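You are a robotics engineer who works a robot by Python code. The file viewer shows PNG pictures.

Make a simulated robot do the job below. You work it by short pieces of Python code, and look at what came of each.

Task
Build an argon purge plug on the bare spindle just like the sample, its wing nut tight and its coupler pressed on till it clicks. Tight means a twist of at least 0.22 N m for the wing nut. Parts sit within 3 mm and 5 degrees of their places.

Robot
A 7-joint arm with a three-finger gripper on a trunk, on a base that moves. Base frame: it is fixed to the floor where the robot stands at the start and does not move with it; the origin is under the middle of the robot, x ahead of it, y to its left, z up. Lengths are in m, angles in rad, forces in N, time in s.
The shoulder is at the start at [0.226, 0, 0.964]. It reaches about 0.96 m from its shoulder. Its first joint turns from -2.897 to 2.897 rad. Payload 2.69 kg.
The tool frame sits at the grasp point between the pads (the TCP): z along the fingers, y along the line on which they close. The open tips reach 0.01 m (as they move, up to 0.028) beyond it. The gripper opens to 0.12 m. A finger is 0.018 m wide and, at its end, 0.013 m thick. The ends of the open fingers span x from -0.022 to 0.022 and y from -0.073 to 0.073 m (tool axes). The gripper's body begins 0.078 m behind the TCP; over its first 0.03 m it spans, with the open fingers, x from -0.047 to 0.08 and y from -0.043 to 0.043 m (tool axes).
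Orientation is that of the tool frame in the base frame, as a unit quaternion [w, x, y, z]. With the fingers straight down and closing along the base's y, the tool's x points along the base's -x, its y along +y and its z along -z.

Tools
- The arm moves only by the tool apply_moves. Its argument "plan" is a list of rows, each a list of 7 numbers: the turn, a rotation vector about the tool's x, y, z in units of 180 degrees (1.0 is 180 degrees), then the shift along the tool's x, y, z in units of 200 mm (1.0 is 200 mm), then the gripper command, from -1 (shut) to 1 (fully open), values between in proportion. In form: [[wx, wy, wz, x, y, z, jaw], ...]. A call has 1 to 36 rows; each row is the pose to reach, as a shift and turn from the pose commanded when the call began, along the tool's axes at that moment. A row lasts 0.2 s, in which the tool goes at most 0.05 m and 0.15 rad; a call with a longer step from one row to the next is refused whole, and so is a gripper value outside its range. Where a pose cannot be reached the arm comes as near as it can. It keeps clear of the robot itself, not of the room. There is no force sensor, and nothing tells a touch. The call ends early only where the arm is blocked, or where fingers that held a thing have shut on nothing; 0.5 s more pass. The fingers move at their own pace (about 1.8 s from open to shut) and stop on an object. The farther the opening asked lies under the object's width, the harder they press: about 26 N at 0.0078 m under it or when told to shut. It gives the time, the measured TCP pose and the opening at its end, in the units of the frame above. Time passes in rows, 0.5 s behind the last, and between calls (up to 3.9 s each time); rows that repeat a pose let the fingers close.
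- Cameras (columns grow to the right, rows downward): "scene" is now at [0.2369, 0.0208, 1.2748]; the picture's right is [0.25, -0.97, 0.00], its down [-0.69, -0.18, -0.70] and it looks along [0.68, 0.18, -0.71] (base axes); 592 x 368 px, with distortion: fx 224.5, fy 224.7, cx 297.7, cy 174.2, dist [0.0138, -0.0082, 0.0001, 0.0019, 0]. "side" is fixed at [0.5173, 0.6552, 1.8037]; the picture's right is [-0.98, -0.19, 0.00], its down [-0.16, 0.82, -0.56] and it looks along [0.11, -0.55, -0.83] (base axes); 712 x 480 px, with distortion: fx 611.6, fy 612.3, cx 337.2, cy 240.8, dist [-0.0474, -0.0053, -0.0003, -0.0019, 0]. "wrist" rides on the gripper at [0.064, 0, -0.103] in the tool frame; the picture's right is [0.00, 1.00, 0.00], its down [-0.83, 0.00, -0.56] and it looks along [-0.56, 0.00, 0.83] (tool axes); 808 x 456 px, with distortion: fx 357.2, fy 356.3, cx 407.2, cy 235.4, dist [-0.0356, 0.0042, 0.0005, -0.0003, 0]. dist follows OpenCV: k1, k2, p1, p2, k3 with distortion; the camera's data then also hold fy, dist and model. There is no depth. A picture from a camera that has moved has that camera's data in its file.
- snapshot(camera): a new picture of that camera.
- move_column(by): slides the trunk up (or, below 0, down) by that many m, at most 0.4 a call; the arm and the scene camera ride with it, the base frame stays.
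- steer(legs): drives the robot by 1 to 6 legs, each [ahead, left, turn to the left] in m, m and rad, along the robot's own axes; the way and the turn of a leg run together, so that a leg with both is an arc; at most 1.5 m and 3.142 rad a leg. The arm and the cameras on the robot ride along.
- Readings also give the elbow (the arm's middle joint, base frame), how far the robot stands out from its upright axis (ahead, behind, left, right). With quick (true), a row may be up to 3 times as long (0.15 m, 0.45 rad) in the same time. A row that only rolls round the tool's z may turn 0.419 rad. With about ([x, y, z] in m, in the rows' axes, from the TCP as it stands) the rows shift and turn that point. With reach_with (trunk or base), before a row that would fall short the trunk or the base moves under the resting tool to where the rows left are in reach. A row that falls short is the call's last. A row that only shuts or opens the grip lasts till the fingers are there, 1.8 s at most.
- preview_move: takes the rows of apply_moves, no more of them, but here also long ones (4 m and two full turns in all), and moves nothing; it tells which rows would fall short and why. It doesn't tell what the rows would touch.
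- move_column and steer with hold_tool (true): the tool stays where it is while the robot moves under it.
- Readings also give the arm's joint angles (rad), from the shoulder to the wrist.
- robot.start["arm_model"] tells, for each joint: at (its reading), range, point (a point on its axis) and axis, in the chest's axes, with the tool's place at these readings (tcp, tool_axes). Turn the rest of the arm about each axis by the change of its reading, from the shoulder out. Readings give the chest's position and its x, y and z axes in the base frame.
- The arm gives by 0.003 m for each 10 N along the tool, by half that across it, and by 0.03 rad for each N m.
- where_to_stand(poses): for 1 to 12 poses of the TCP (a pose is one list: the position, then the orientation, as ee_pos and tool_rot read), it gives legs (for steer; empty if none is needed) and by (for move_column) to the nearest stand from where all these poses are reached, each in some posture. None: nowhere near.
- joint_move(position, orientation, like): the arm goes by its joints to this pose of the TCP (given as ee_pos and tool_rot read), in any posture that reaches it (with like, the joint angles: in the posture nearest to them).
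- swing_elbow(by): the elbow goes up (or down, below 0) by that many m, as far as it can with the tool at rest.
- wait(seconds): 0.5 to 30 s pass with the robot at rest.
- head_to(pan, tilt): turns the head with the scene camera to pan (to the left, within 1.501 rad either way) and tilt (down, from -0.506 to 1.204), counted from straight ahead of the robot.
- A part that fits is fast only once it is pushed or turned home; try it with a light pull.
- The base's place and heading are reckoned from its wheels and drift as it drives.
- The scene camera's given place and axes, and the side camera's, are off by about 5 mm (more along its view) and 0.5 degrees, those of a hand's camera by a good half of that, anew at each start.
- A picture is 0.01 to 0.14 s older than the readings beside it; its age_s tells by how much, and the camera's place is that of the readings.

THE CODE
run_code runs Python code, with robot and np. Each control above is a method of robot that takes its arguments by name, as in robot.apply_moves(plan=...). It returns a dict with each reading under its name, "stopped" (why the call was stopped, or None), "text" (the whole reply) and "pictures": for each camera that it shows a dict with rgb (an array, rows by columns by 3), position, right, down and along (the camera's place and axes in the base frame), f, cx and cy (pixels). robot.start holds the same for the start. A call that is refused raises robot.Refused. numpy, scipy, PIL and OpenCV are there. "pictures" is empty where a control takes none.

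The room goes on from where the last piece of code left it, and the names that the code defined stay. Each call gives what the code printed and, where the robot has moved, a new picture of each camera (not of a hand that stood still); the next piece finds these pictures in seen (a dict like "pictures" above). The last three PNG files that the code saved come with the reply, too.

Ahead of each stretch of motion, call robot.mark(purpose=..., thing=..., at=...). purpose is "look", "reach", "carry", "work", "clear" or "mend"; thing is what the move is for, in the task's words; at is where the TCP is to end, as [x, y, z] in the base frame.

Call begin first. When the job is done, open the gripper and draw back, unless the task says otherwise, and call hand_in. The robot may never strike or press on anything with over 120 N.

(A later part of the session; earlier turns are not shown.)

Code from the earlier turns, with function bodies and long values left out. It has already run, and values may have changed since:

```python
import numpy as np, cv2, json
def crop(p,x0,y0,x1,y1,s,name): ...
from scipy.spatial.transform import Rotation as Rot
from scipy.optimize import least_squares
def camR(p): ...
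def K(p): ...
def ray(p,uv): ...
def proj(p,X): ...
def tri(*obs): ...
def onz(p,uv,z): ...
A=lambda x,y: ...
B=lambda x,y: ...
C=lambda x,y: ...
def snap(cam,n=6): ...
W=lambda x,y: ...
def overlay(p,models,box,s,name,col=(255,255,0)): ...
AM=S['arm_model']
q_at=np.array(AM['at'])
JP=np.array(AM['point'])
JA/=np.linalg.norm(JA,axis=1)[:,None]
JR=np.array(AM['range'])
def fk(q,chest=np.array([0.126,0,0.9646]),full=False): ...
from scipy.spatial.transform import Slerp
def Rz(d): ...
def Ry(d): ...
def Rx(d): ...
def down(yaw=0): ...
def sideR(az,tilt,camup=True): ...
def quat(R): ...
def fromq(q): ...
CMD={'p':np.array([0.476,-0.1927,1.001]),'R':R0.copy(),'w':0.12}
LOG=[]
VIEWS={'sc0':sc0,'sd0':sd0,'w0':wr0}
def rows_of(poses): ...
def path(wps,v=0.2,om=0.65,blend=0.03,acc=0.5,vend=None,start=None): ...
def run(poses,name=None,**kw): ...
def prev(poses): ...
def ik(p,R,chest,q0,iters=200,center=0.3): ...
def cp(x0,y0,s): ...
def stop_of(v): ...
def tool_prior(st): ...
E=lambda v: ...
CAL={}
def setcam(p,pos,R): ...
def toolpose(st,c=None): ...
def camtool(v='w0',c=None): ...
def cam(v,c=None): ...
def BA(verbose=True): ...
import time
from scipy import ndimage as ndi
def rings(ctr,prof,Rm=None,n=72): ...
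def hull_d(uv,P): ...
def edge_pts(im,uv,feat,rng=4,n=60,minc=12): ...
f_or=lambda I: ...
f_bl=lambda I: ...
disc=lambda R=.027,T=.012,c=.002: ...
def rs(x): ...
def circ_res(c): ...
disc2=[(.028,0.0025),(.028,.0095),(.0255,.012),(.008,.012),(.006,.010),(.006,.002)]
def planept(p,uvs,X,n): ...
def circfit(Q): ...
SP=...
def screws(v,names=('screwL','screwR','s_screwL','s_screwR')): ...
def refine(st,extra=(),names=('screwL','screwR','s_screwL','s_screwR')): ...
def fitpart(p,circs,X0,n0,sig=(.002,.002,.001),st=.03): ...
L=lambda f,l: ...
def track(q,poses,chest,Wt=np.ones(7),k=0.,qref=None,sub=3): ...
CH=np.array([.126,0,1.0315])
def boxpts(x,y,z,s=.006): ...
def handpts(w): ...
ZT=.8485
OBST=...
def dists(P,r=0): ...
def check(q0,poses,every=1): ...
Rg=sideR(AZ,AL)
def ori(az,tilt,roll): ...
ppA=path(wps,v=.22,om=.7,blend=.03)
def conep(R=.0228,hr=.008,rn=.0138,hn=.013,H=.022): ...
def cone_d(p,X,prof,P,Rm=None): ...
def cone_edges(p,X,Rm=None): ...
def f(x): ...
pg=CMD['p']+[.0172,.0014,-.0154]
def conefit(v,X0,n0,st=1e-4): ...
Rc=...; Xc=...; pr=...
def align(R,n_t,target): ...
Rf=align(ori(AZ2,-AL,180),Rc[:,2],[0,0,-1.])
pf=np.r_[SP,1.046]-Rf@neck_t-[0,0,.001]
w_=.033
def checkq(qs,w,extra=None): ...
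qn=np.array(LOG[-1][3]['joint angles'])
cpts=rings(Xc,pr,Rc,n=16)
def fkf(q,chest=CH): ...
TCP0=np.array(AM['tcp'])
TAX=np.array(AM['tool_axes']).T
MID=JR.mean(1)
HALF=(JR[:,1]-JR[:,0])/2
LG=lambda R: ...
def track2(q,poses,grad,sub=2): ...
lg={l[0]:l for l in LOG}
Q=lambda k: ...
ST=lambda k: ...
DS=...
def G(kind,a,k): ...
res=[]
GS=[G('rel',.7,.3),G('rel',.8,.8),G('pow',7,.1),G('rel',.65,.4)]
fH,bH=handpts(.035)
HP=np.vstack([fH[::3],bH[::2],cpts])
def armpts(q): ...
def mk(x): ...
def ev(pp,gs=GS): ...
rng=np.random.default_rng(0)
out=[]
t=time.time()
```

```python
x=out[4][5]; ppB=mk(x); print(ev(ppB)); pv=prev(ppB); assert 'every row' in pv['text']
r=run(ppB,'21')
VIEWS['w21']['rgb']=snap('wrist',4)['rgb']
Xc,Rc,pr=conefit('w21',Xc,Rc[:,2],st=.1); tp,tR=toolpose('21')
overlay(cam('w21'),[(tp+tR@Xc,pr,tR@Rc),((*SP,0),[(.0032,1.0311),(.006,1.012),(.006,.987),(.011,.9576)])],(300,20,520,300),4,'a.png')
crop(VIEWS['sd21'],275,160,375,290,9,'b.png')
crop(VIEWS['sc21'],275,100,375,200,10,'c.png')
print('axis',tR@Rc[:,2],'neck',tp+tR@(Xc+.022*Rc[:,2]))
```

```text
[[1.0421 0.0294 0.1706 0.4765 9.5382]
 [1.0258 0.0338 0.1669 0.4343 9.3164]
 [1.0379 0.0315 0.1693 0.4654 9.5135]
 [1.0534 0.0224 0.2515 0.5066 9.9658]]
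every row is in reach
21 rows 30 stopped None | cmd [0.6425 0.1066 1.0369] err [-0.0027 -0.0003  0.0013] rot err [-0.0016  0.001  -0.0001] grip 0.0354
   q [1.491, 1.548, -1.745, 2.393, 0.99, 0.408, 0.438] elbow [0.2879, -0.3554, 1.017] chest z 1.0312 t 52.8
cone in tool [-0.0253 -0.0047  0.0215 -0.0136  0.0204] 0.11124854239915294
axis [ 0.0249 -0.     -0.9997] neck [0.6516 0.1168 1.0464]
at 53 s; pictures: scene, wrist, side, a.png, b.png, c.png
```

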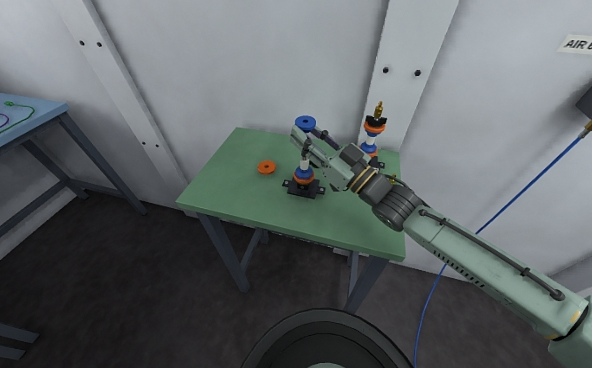

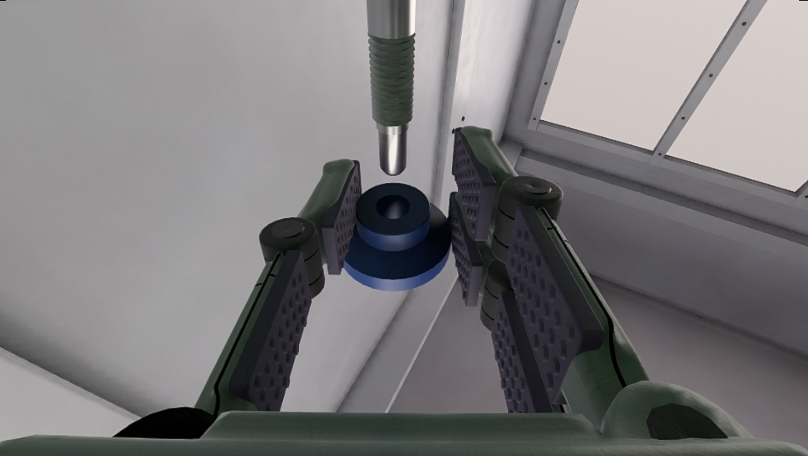

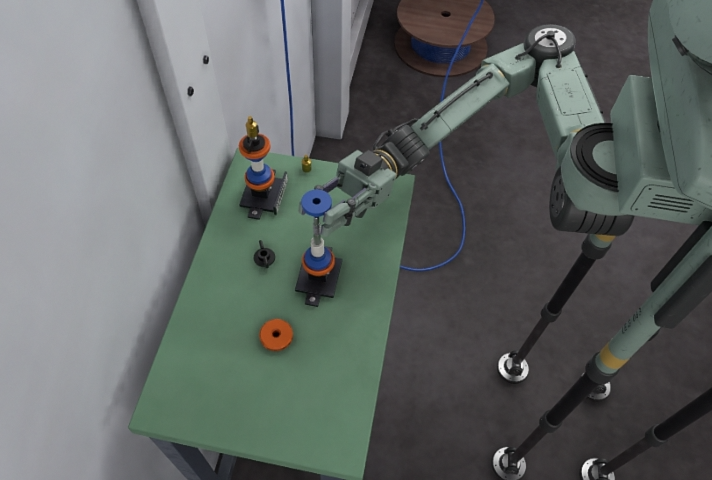

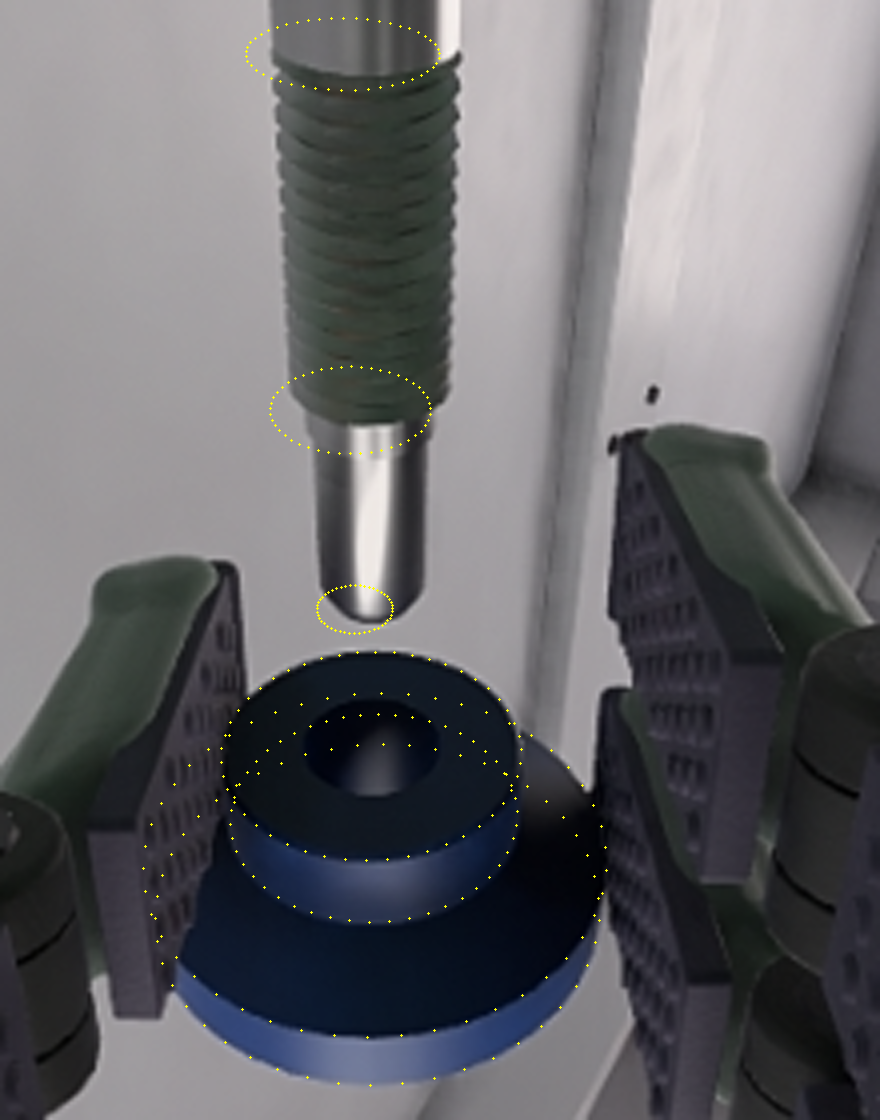

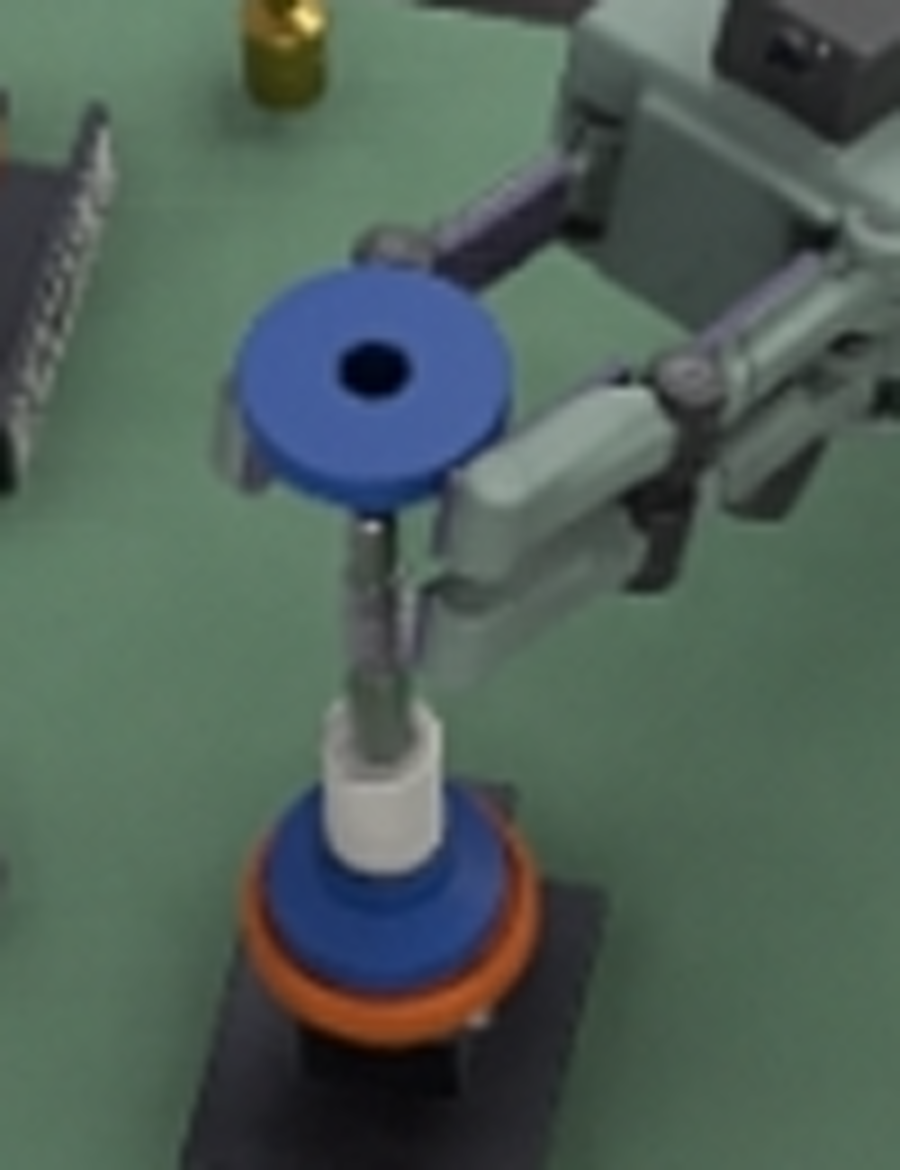

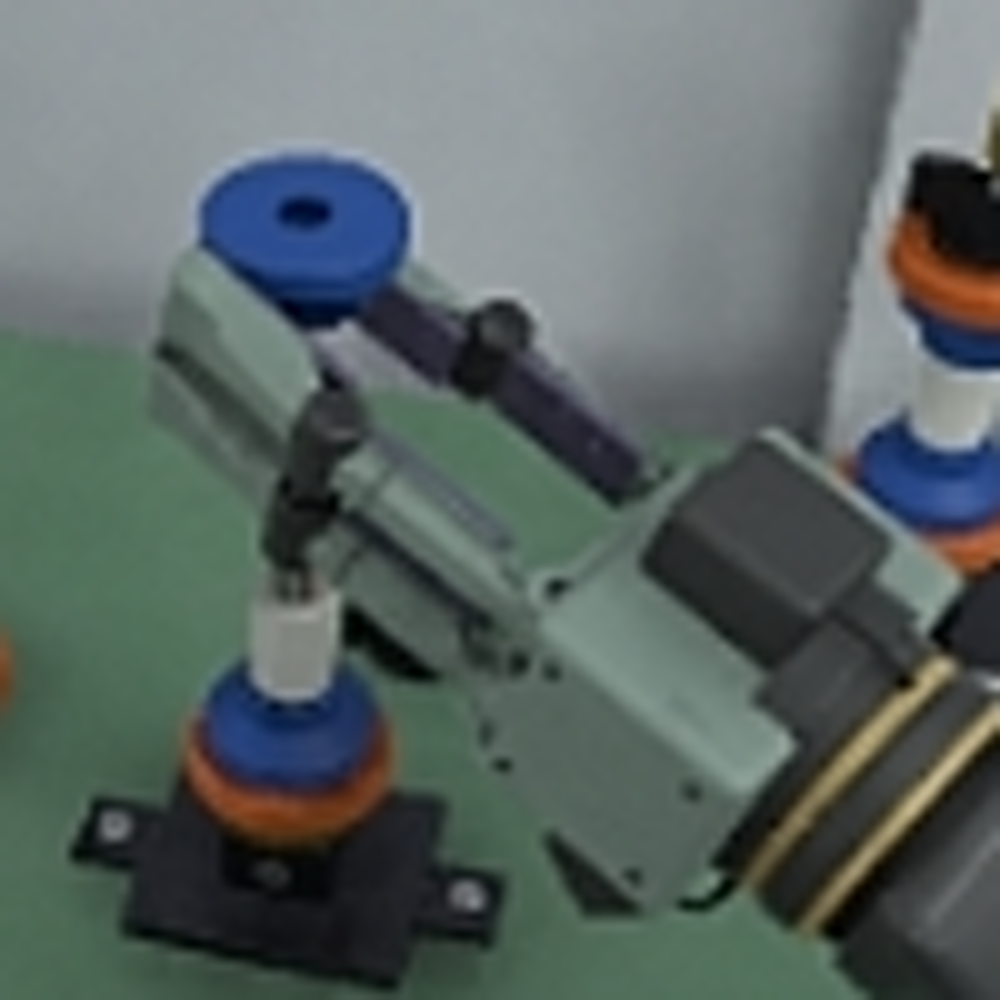

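```python
def screfine(v,obs):
    def f(d):
        c=dict(CAL); c['N'+v]=d; p=cam(v,c)
        return np.concatenate([(proj(p,CAL['P'+k])[0]-uv)/.25 for k,uv in obs]+[d/[.0008,.0008,.0008,.002,.002,.002]])
    s=least_squares(f,np.zeros(6),x_scale=.001); CAL['N'+v]=s.x; return cam(v)
e21=cp(275,100,10); d21=cp(275,160,9); a21=cp(300,20,4)
psc=screfine('sc21',[('screwL',e21(115,825)),('screwR',e21(464,895))])
print('cone top',tri((psc,e21(304,213)),(cam('sd21'),d21(374,370))),'kin',tp+tR@Xc)
zt_=(tp+tR@Xc)[2]; print(onz(psc,e21(304,213),zt_),onz(cam('sd21'),d21(374,370),zt_),'tip side',onz(cam('sd21'),d21(372,519),1.0311))
X20,R20,_=conefit('w20',Xc,Rc[:,2],st=.1); print('axis by w20 fit',tR@R20[:,2])
p=cam('w21'); fw=Rz(62)@[1,0,0]; lf=Rz(62)@[0,1,0]
sp3=np.r_[SP,1.03]
Qs=planept(p,L(a21,[(270,20),(461,20),(317,500),(428,500),(320,580),(425,580),(371,748),(371,622)]),sp3,fw); print((Qs-sp3)@lf,Qs[:,2])
im=(255*(VIEWS['w21']['rgb']/255.)**.6).astype(np.uint8); crop(im,355,20,430,140,10,'a.png')
```

```text
cone top (array([0.6515, 0.1155, 1.0695]), [0.0003, 0.0003]) kin [0.6511 0.1168 1.0684]
[0.6537 0.1157 1.0684] [0.6515 0.1149 1.0684] tip side [0.6521 0.1189 1.0311]
cone in tool [-0.0252 -0.0049  0.0215  0.0133 -0.0201] 0.20083014314433614
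axis by w20 fit [ 0.0009 -0.0023 -1.    ]
[-0.0044  0.0073 -0.0028  0.006  -0.0028  0.0059  0.0012  0.0014] [0.9852 0.985  1.0202 1.02   1.0282 1.0279 1.0477 1.0326]
at 53 s; pictures: a.png
```

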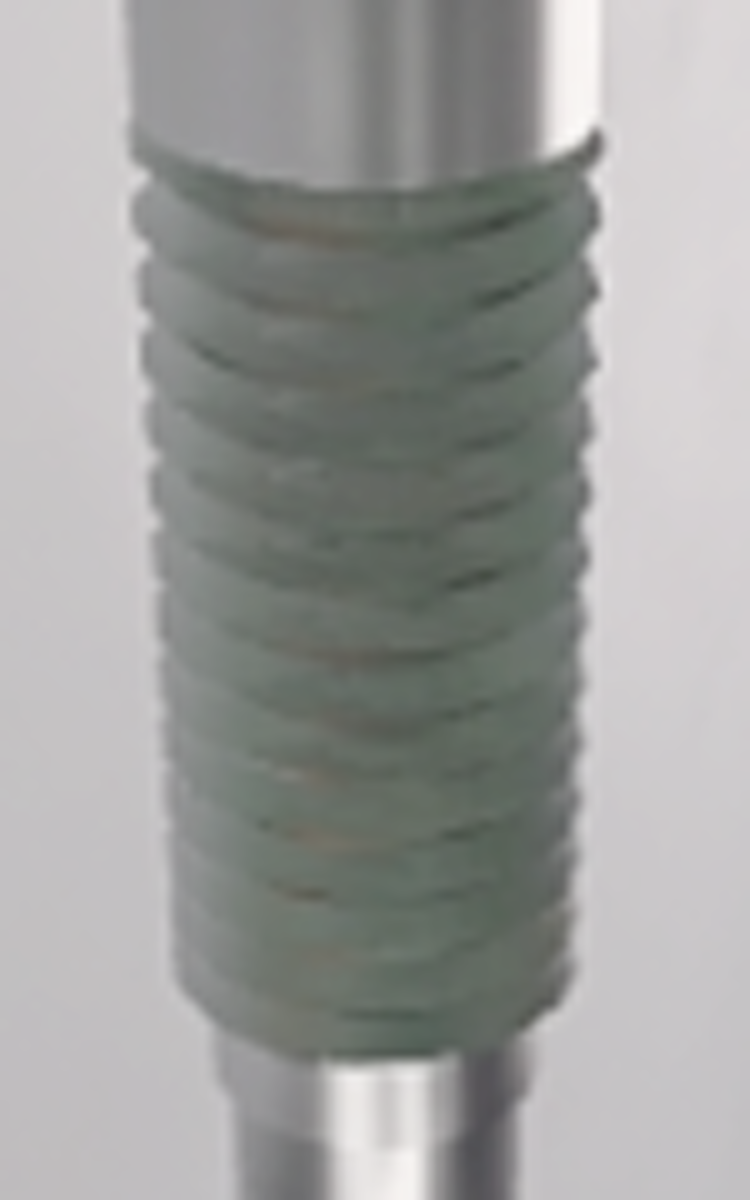

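```python
p1=CMD['p']+fw*.0013+lf*.0003
r=run(path([(p1-[0,0,.007],Rf,w_),(p1-[0,0,.029],Rf,w_)],v=.035),'22')
tp,tR=toolpose('22'); VIEWS['w22']['rgb']=(255*(snap('wrist',4)['rgb']/255.)**.6).astype(np.uint8)
overlay(cam('w22'),[(tp+tR@X20,pr+[(.0063,.022)],tR@R20)],(330,110,470,300),6,'a.png')
crop(VIEWS['sd22'],290,180,350,240,14,'b.png')
print('neck',tp+tR@(X20+.022*R20[:,2]),tR@R20[:,2])
```

```text
22 rows 5 stopped None | cmd [0.6429 0.1079 1.0079] err [-0.0002  0.0003  0.0019] rot err [-0.003   0.0002  0.0009] grip 0.0354
   q [1.478, 1.508, -1.82, 2.374, 0.939, 0.428, 0.403] elbow [0.2936, -0.355, 1.0002] chest z 1.0313 t 54.1
neck [0.6533 0.1189 1.0174] [ 0.0022 -0.0038 -1.    ]
at 54 s; pictures: scene, wrist, side, a.png, b.png
```

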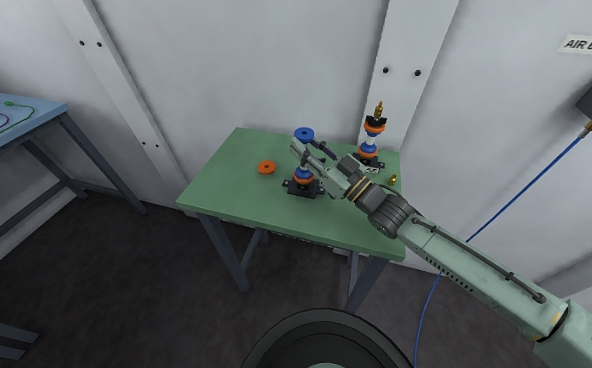

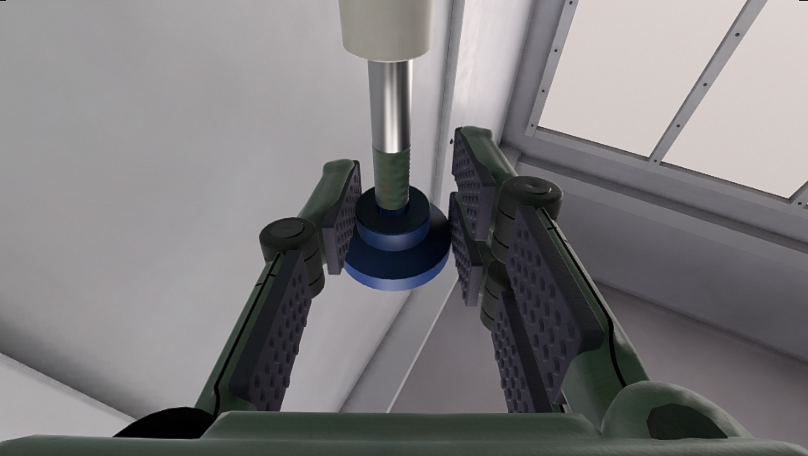

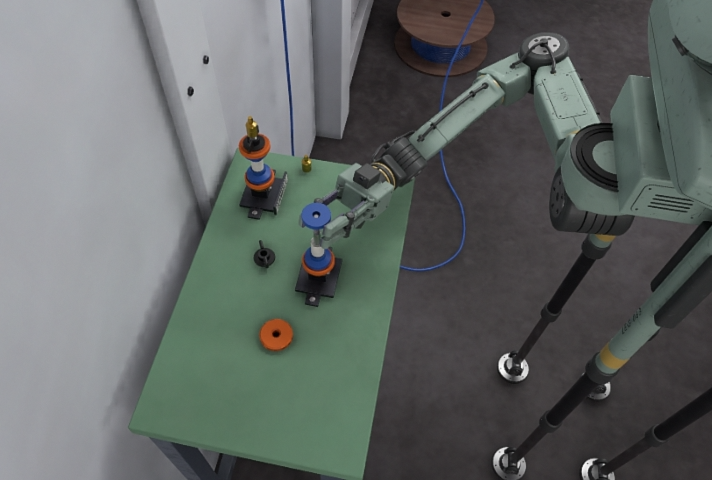

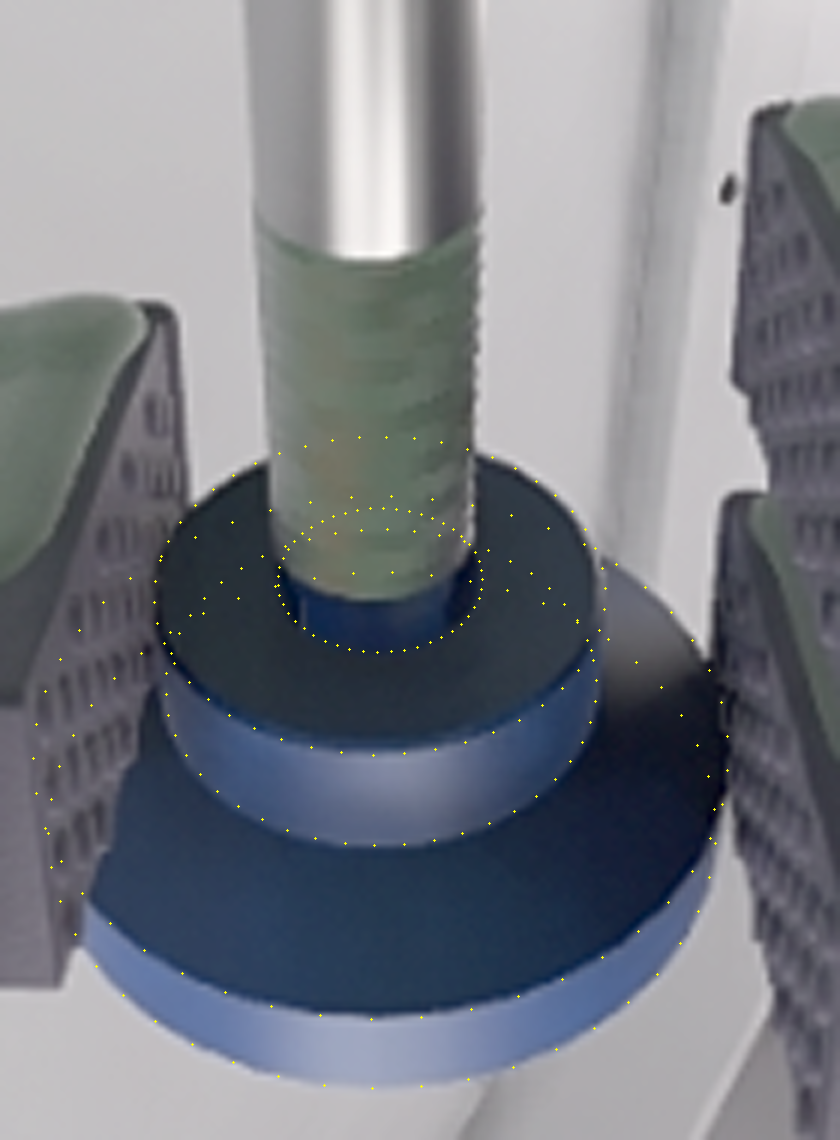

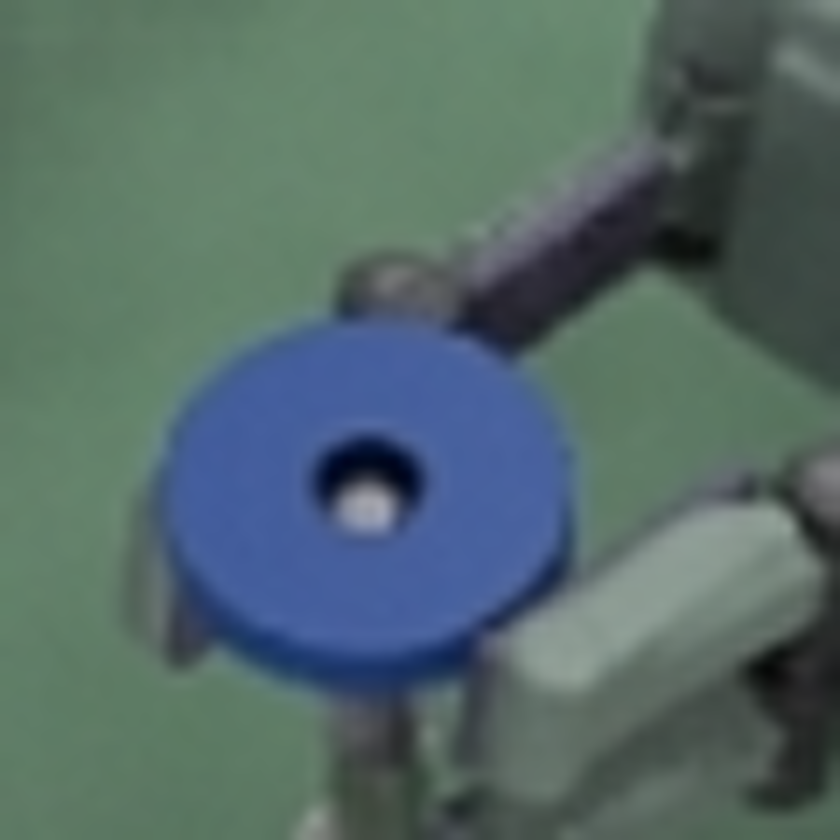

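```python
def rodw(v,r,zs,C=None,rng=4):
    p=cam(v); C=SP if C is None else C; out=[]; im=p['rgb'].astype(float)
    d=np.r_[C-p['position'][:2],0]; D=np.linalg.norm(d); d/=D; l=np.cross([0,0,1.],d)
    for z in zs:
        ang=[]
        for s_ in(-1,1):
            X=np.r_[C,z]+s_*r*l*np.sqrt(1-(r/D)**2)-d*r*r/D; uv=proj(p,X)[0]; t=np.arange(-rng-2,rng+2.01,.25)
            gs=0
            for dy in(-2,-1,0,1,2):
                sl=proj(p,X+[0,0,.001])[0]-uv
                gs=gs+np.array([ndi.gaussian_filter1d(ndi.map_coordinates(im[...,c],[uv[1]+dy+0*t,uv[0]+t+dy*sl[0]/sl[1]],order=1),3,order=1) for c in range(3)])
            g=np.linalg.norm(gs,axis=0); i=8+np.argmax(g[8:-8]); o=np.clip(.5*(g[i-1]-g[i+1])/(g[i-1]-2*g[i]+g[i+1]),-1,1)
            dd=ray(p,(uv[0]+t[i]+o*.25,uv[1]))[1]; ang.append(np.arctan2(dd@l,dd@d))
        out.append((z,D*np.sin((ang[1]-ang[0])/2)*1000,D*np.mean(ang)*1000))
    print(v,'D',round(D,4),np.round(out,3).tolist())
VIEWS['w22']['rgb']=snap('wrist',4)['rgb']
rodw('w6',.0058,[.96,.97,.98]); rodw('w16',.0058,[.97,.98]); rodw('w16',.011,[.945,.955])
rodw('w21',.0058,[.98,.984],SP+lf[:2]*.0014); rodw('w22',.0058,[.965,.97,.98],SP+lf[:2]*.0005); rodw('w22',.011,[.945,.95,.954],SP)
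p=cam('w22'); a22=cp(330,110,6); nk=tp+tR@(X20+.022*R20[:,2])
for dd in(0,.001,.002):
    print(dd,planept(p,L(a22,[(374,600),(370,261)]),sp3+fw*(dd-.0057),fw)[:,2],planept(cam('w21'),L(a21,[(371,424),(368,76)]),sp3+fw*(dd-.0057),fw)[:,2])
u_=Rz(18)@[1,0,0]; print('w6',planept(cam('w6'),L(cp(370,235,8),[(310,752),(308,167)]),sp3-u_*.0052,u_)[:,2],planept(cam('w6'),L(cp(370,235,8),[(310,752),(308,167)]),sp3-u_*.0057,u_)[:,2])
print('neck fw',(nk-sp3)@fw, 'fk',fk(Q('21') if '21' in lg else LOG[-2][3]['joint angles'],CH)[0]-LOG[-2][1],fk(LOG[-1][3]['joint angles'],CH)[0]-LOG[-1][1])
```

```text
w6 D 0.063 [[0.96, 5.74, -0.115], [0.97, 5.797, -0.092], [0.98, 5.777, -0.066]]
w16 D 0.059 [[0.97, 6.024, 0.512], [0.98, 5.746, 0.14]]
w16 D 0.059 [[0.945, 10.986, -0.589], [0.955, 10.905, -0.531]]
w21 D 0.0956 [[0.98, 5.756, 0.059], [0.984, 5.318, -0.427]]
w22 D 0.0928 [[0.965, 5.289, -0.582], [0.97, 5.301, -0.562], [0.98, 5.494, -0.369]]
code44:13: RuntimeWarning: invalid value encountered in scalar divide
  g=np.linalg.norm(gs,axis=0); i=8+np.argmax(g[8:-8]); o=np.clip(.5*(g[i-1]-g[i+1])/(g[i-1]-2*g[i]+g[i+1]),-1,1)
w22 D 0.0928 [[0.945, nan, nan], [0.95, 10.58, -0.541], [0.954, 10.555, -0.551]]
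0 [1.0117 0.9882] [1.0097 0.9863]
0.001 [1.0127 0.9889] [1.0104 0.9867]
0.002 [1.0137 0.9897] [1.011 0.987]
w6 [1.0116 0.9863] [1.0121 0.9869]
neck fw 0.0018830965861574194 fk [-0.0007 -0.0003  0.0012] [-0.0008  0.0014  0.0014]
at 54 s; pictures: none, as the robot has not moved
```

```python
p1=CMD['p']-fw*.0017-lf*.0004
pp=path([(p1-[0,0,.003],Rf,w_),(np.r_[p1[:2],.980],Rf,w_)],v=.03,blend=.002)
check(LOG[-1][3]['joint angles'],pp[-1:])
r=run(pp,'23')
tp,tR=toolpose('23'); p=cam('w23'); p['rgb']=(255*(p['rgb']/255.)**.6).astype(np.uint8)
overlay(p,[(tp+tR@X20,pr+[(.0063,.022)],tR@R20)],(330,110,470,300),6,'a.png')
crop(VIEWS['sd23'],290,190,350,250,14,'b.png')
print('neck',tp+tR@(X20+.022*R20[:,2]),tR@R20[:,2])
```

```text
0 [0.642 0.106 0.98 ] [ 1.48  1.48 -1.9   2.35  0.89  0.47  0.37] lim 0.22 elb z 0.988  fing:spindle 0.006 body:table 0.011 arm:table 0.017
23 rows 6 stopped None | cmd [0.6424 0.1062 0.98  ] err [-0.0004  0.0014  0.0014] rot err [-0.0064  0.0028  0.003 ] grip 0.0353
   q [1.477, 1.482, -1.895, 2.347, 0.885, 0.464, 0.384] elbow [0.2925, -0.3544, 0.9884] chest z 1.0313 t 55.7
neck [0.6523 0.1176 0.9895] [ 0.0009 -0.0063 -1.    ]
at 56 s; pictures: scene, wrist, side, a.png, b.png
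```

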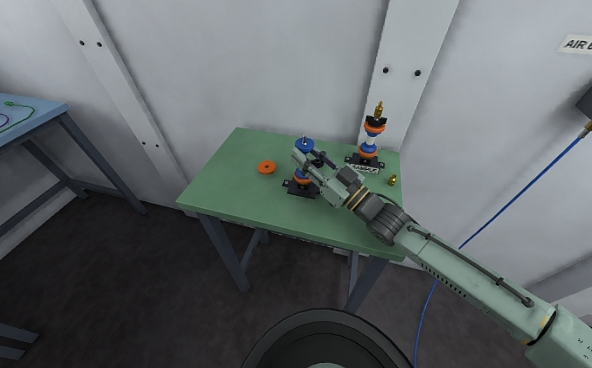

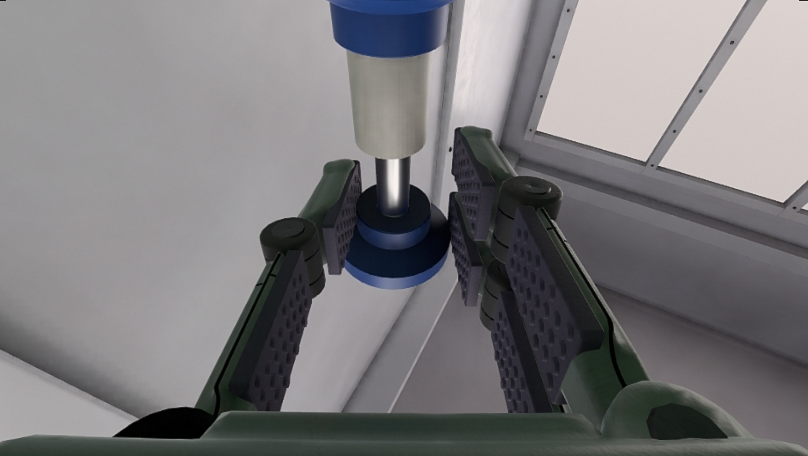

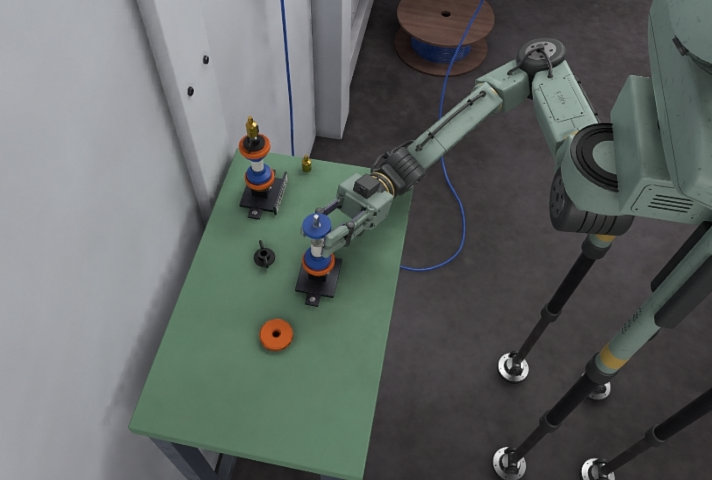

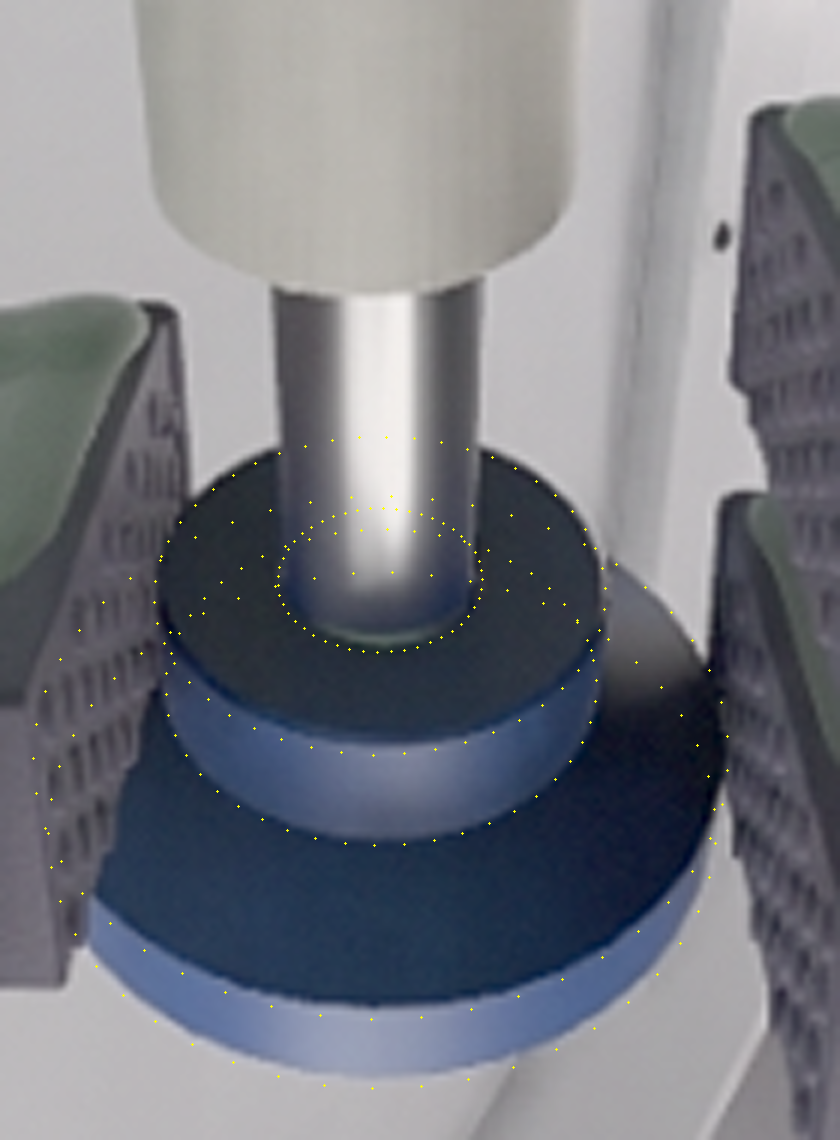

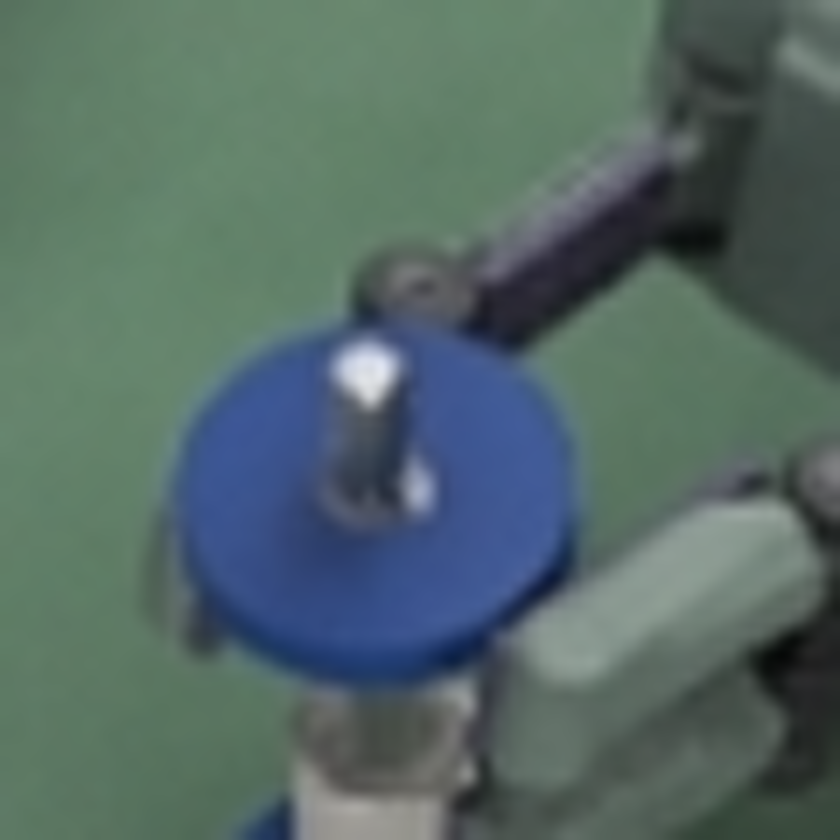

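```python
robot.mark(purpose='clear',thing='upper blue cone',at=CMD['p'].tolist())
r=run([(CMD['p'],Rf,.072)],'24')
p=cam('w24'); overlay(p,[((*SP,.9796),pr,np.diag([1,-1,-1.])),((*SP,.9056),pr)],(290,0,500,260),4,'a.png')
OBST['upper']=(SP,.024,.981)
qn=np.array(r['joint angles']); dL=CAL['PdiscL']; g=np.array([dL[0],dL[1]-.0005,.8775])
fH,bH=handpts(.072); HP=np.vstack([fH[::2],bH])
for yaw in(20,62,100,125):
    for azm in(30,62,75):
        Rm=Slerp([0,1],Rot.from_matrix([Rf,down(yaw)]))(.5).as_matrix(); zm=Rm[:,2]; Rm=Rz(azm-np.degrees(np.arctan2(zm[1],zm[0])))@Rm
        pp=path([(CMD['p']+[0,0,.095],ori(62,-5,180),.072),((.665,.135,1.105),Rm,.072),((g[0]-.002,g[1]-.006,1.04),down(yaw),.072),(g+[0,0,.022],down(yaw),.072)],v=.22,om=.7)
        hc=min(min(dists(p+HP@R.T).values()) for p,R,_ in pp[3:-2]); o=ev(pp)
        print(yaw,azm,len(pp),'hand %.3f'%hc,'elb',o[:,0].round(2),'arm %.3f step %.2f sum %.1f'%(o[:,1].min(),o[:,2].max(),o[0,4]),track2(qn,pp,GS[0])[-1].round(2))
```

```text
24 rows 1 stopped None | cmd [0.6424 0.1062 0.98  ] err [-0.0004  0.0013  0.0014] rot err [-0.0064  0.0028  0.003 ] grip 0.0717
   q [1.477, 1.482, -1.895, 2.347, 0.887, 0.464, 0.384] elbow [0.2925, -0.3544, 0.9884] chest z 1.0313 t 56.7
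20 30 22 hand 0.037 elb [1.14 1.12 1.14 1.12] arm 0.050 step 0.27 sum 9.9 [ 0.36  1.88 -1.6   1.64  1.88 -1.52  0.92]
20 62 22 hand 0.036 elb [1.3  1.28 1.28 1.27] arm 0.100 step 0.41 sum 10.4 [ 2.17  3.8  -0.68  1.64  0.47  1.01  2.92]
20 75 23 hand 0.036 elb [1.28 1.28 1.28 1.27] arm 0.100 step 0.27 sum 12.0 [ 0.13  2.4  -2.26  1.64 -0.63  1.07  3.73]
62 30 23 hand 0.036 elb [1.14 1.12 1.14 1.12] arm 0.050 step 0.19 sum 10.0 [ 0.36  1.88 -1.6   1.64  1.88 -1.52  0.19]
62 62 20 hand 0.037 elb [1.27 1.25 1.23 1.25] arm 0.088 step 0.39 sum 12.1 [ 0.19  2.35 -2.15  1.64 -0.73  1.12  3.06]
62 75 21 hand 0.036 elb [1.27 1.25 1.23 1.25] arm 0.088 step 0.23 sum 11.2 [ 0.19  2.34 -2.15  1.64 -0.73  1.12  3.06]
100 30 25 hand 0.036 elb [1.31 1.32 1.32 1.31] arm 0.114 step 0.49 sum 12.2 [ 2.43  3.72 -0.31  1.64  0.21  0.96  1.72]
100 62 21 hand 0.037 elb [1.25 1.2  1.2  1.23] arm 0.077 step 0.26 sum 11.2 [ 0.25  2.27 -2.03  1.64 -0.84  1.18  2.46]
100 75 21 hand 0.036 elb [1.25 1.2  1.2  1.23] arm 0.077 step 0.22 sum 10.4 [ 0.25  2.27 -2.03  1.64 -0.84  1.18  2.46]
125 30 26 hand 0.037 elb [1.31 1.32 1.32 1.31] arm 0.114 step 0.39 sum 11.8 [ 2.4   3.73 -0.35  1.64  0.23  0.96  1.27]
125 62 23 hand 0.036 elb [1.24 1.17 1.18 1.2 ] arm 0.069 step 0.20 sum 10.7 [ 0.29  2.21 -1.95  1.64 -0.91  1.23  2.07]
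125 75 22 hand 0.035 elb [1.24 1.18 1.19 1.2 ] arm 0.070 step 0.21 sum 9.9 [ 0.28  2.22 -1.96  1.64 -0.91  1.22  2.07]
at 57 s; pictures: scene, wrist, side, a.png
```

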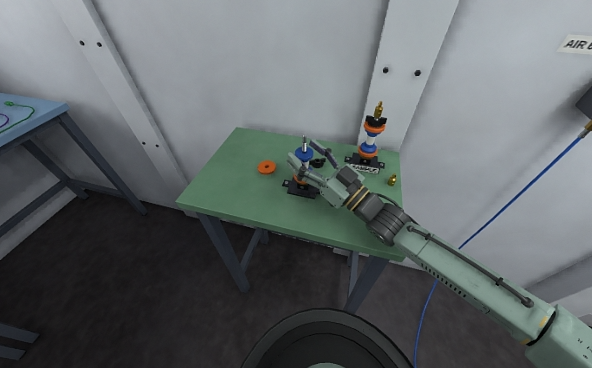

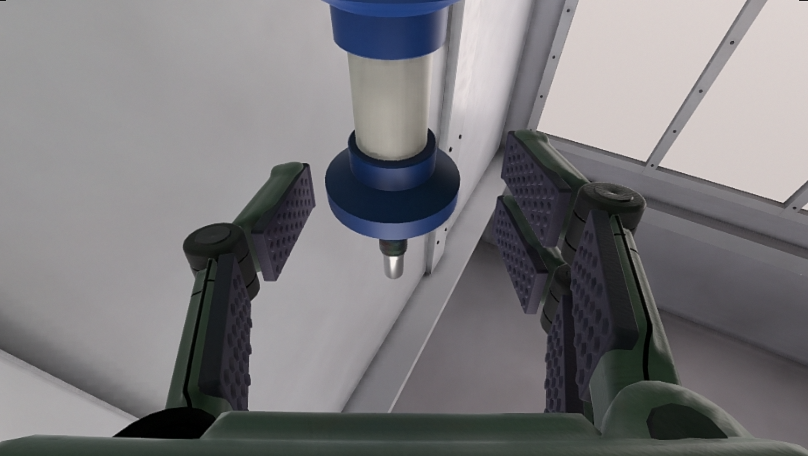

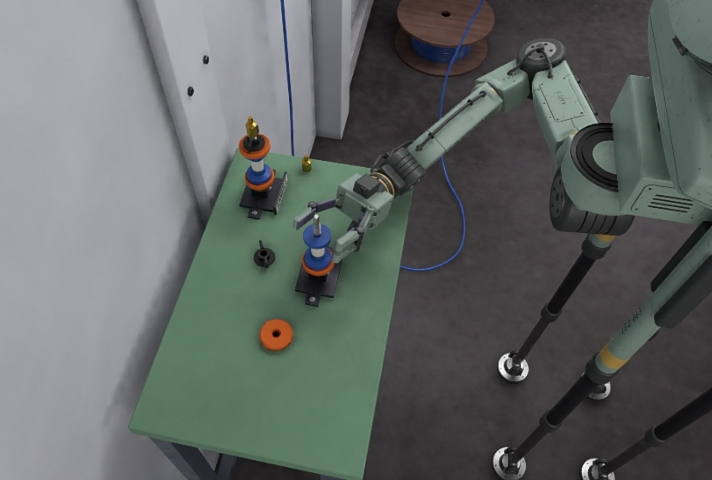

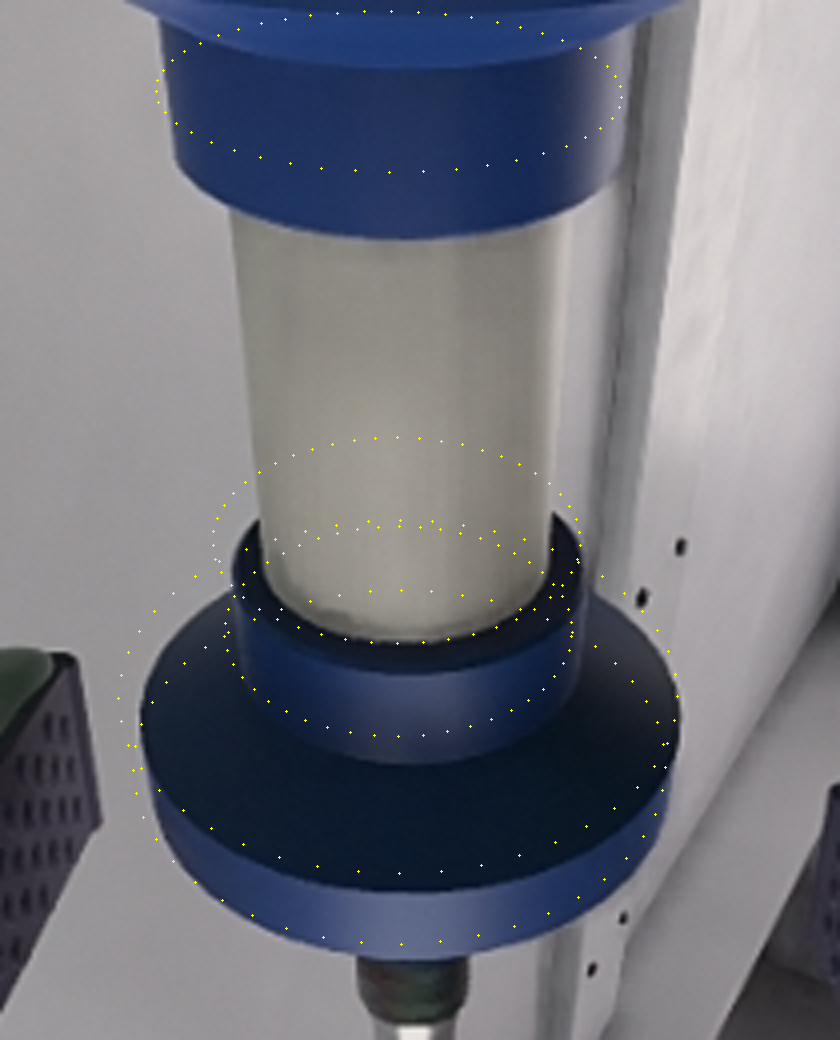

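```python
yaw=55
for azm in(15,22):
    Rm=Slerp([0,1],Rot.from_matrix([Rf,down(yaw)]))(.5).as_matrix(); zm=Rm[:,2]; Rm=Rz(azm-np.degrees(np.arctan2(zm[1],zm[0])))@Rm
    pp=path([(CMD['p']+[0,0,.09],ori(58,-7,180),.072),((.672,.145,1.09),Rm,.072),((g[0]-.001,g[1]-.006,1.01),down(yaw),.072),(g+[0,0,.022],down(yaw),.072)],v=.22,om=.7)
    hc=[min(dists(p+HP@R.T).values()) for p,R,_ in pp]; o=ev(pp)
    print(yaw,azm,len(pp),np.round(hc,3),'elb',o[:,0].round(2),'arm %.3f step %.2f sum %.1f'%(o[:,1].min(),o[:,2].max(),o[0,4]),o[:,3])
assert (o[:,3]<-1).all() and min(hc)>.008
pv=prev(pp); assert 'every row' in pv['text']
robot.mark(purpose='reach',thing='second orange seal disc',at=g.tolist())
r=run(pp,'25')
overlay(cam('w25'),[((*dL[:2],ZT),disc2)],(300,70,520,260),5,'a.png')
```

```text
55 15 24 [0.009 0.024 0.033 0.038 0.04  0.043 0.044 0.045 0.046 0.048 0.048 0.046 0.045 0.047 0.052 0.061 0.071 0.078 0.081 0.069 0.045 0.036 0.019 0.013] elb [1.1  1.11 1.1  1.1 ] arm 0.041 step 0.34 sum 10.6 [-1.6379 -1.6215 -1.6421 -1.6364]
55 22 23 [0.009 0.024 0.033 0.038 0.04  0.043 0.045 0.046 0.049 0.051 0.05  0.048 0.049 0.053 0.061 0.071 0.078 0.081 0.069 0.045 0.036 0.019 0.013] elb [1.11 1.11 1.11 1.11] arm 0.044 step 0.32 sum 10.1 [-1.6097 -1.6082 -1.6088 -1.6217]
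every row is in reach
25 rows 23 stopped None | cmd [0.6988 0.2454 0.8995] err [0.0012 0.0013 0.0028] rot err [ 0.0009 -0.0018  0.0005] grip 0.0717
   q [0.356, 1.777, -1.494, 1.635, 1.78, -1.63, 0.335] elbow [0.5685, -0.091, 1.1089] chest z 1.0309 t 61.7
at 62 s; pictures: scene, wrist, side, a.png
```

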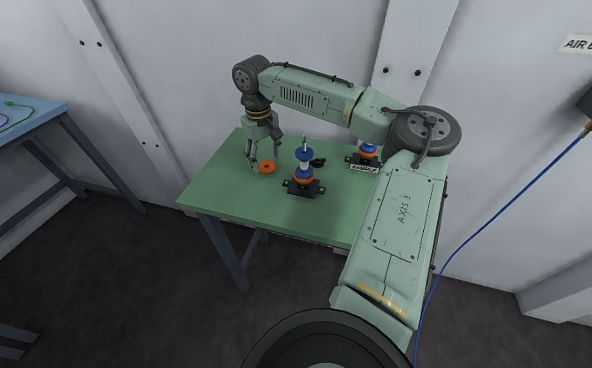

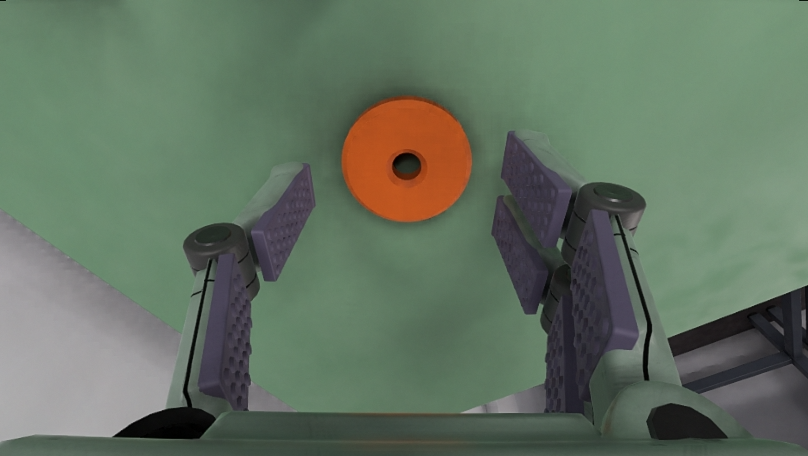

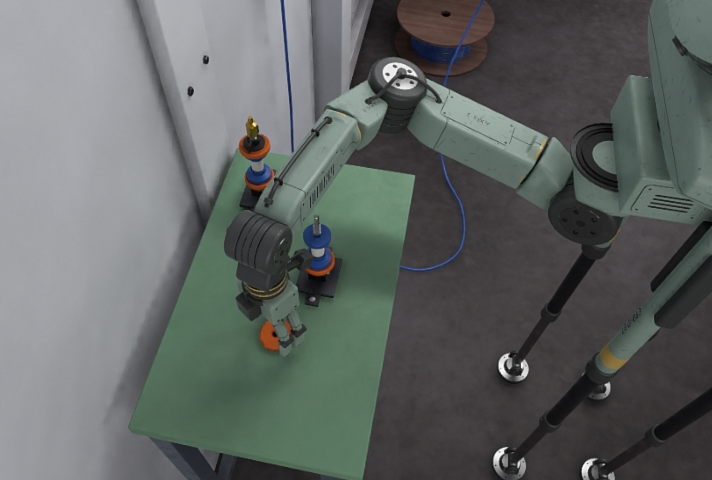

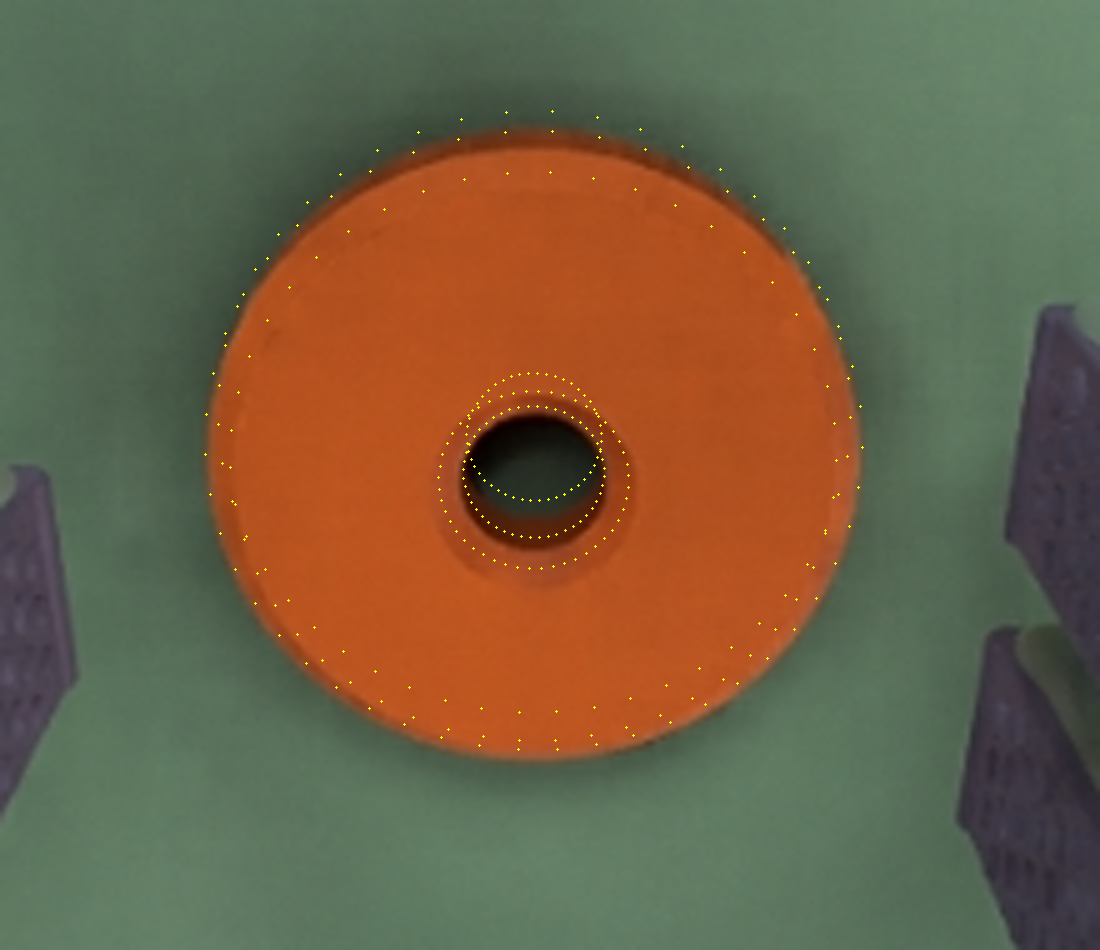

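```python
a25=cp(300,70,5); tp,tR=toolpose('25'); c_=onz(cam('w25'),a25(533,482),.8595); d=c_-(tp+tR@[0,0,.024]); print(d,c_)
g=np.r_[CMD['p'][:2]+d[:2],0.878]
r=run(path([(g,down(55),0.07)],v=.07)+[(g,down(55),0.049)],'26')
if 0.053<r['grip_width']<0.057:
    robot.mark(purpose='carry',thing='second orange seal disc',at=[0.6528,0.1162,1.01])
    xy=SP-[.0003,.0007]
    pp=path([(g+[0,0,.05],down(60),.049),((g[0]-.006,g[1]-.02,1.0),down(90),.049),((xy[0]+.018,xy[1]+.055,1.08),down(110),.049),((*xy,1.073),down(117),.049)],v=.2,blend=.03)
    print(np.round([min(dists(p+HP@R.T).values()) for p,R,_ in pp],3))
    r=run(pp,'27')
    tp,tR=refine('27')
    crop(VIEWS['w27'],270,20,560,280,4,'a.png')
```

```text
[-0.0004 -0.0004 -0.0184] [0.6991 0.2462 0.8595]
26 rows 4 stopped None | cmd [0.6984 0.245  0.878 ] err [ 0.0015 -0.002   0.0008] rot err [ 0.0009 -0.0018  0.0005] grip 0.0547
   q [0.365, 1.759, -1.534, 1.658, 1.761, -1.588, 0.34] elbow [0.5698, -0.0928, 1.1007] chest z 1.0311 t 63.8
[0.008 0.03  0.039 0.042 0.052 0.063 0.047 0.037 0.024 0.026 0.032 0.032]
27 rows 12 stopped None | cmd [0.6528 0.1162 1.073 ] err [-0.0014 -0.      0.0022] rot err [-0.0048 -0.0041  0.0029] grip 0.0547
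   q [0.674, 1.925, -1.121, 1.724, 2.012, -1.93, -0.831] elbow [0.5055, -0.1818, 1.1682] chest z 1.0315 t 66.7
refine ['screwR'] [ 0.0005  0.0001 -0.0001  0.0002 -0.0012  0.0003] max res 1.0 actual-cmd [-0.0006 -0.      0.0023] [-0.0036 -0.0053  0.0035]
at 67 s; pictures: scene, wrist, side, a.png
```

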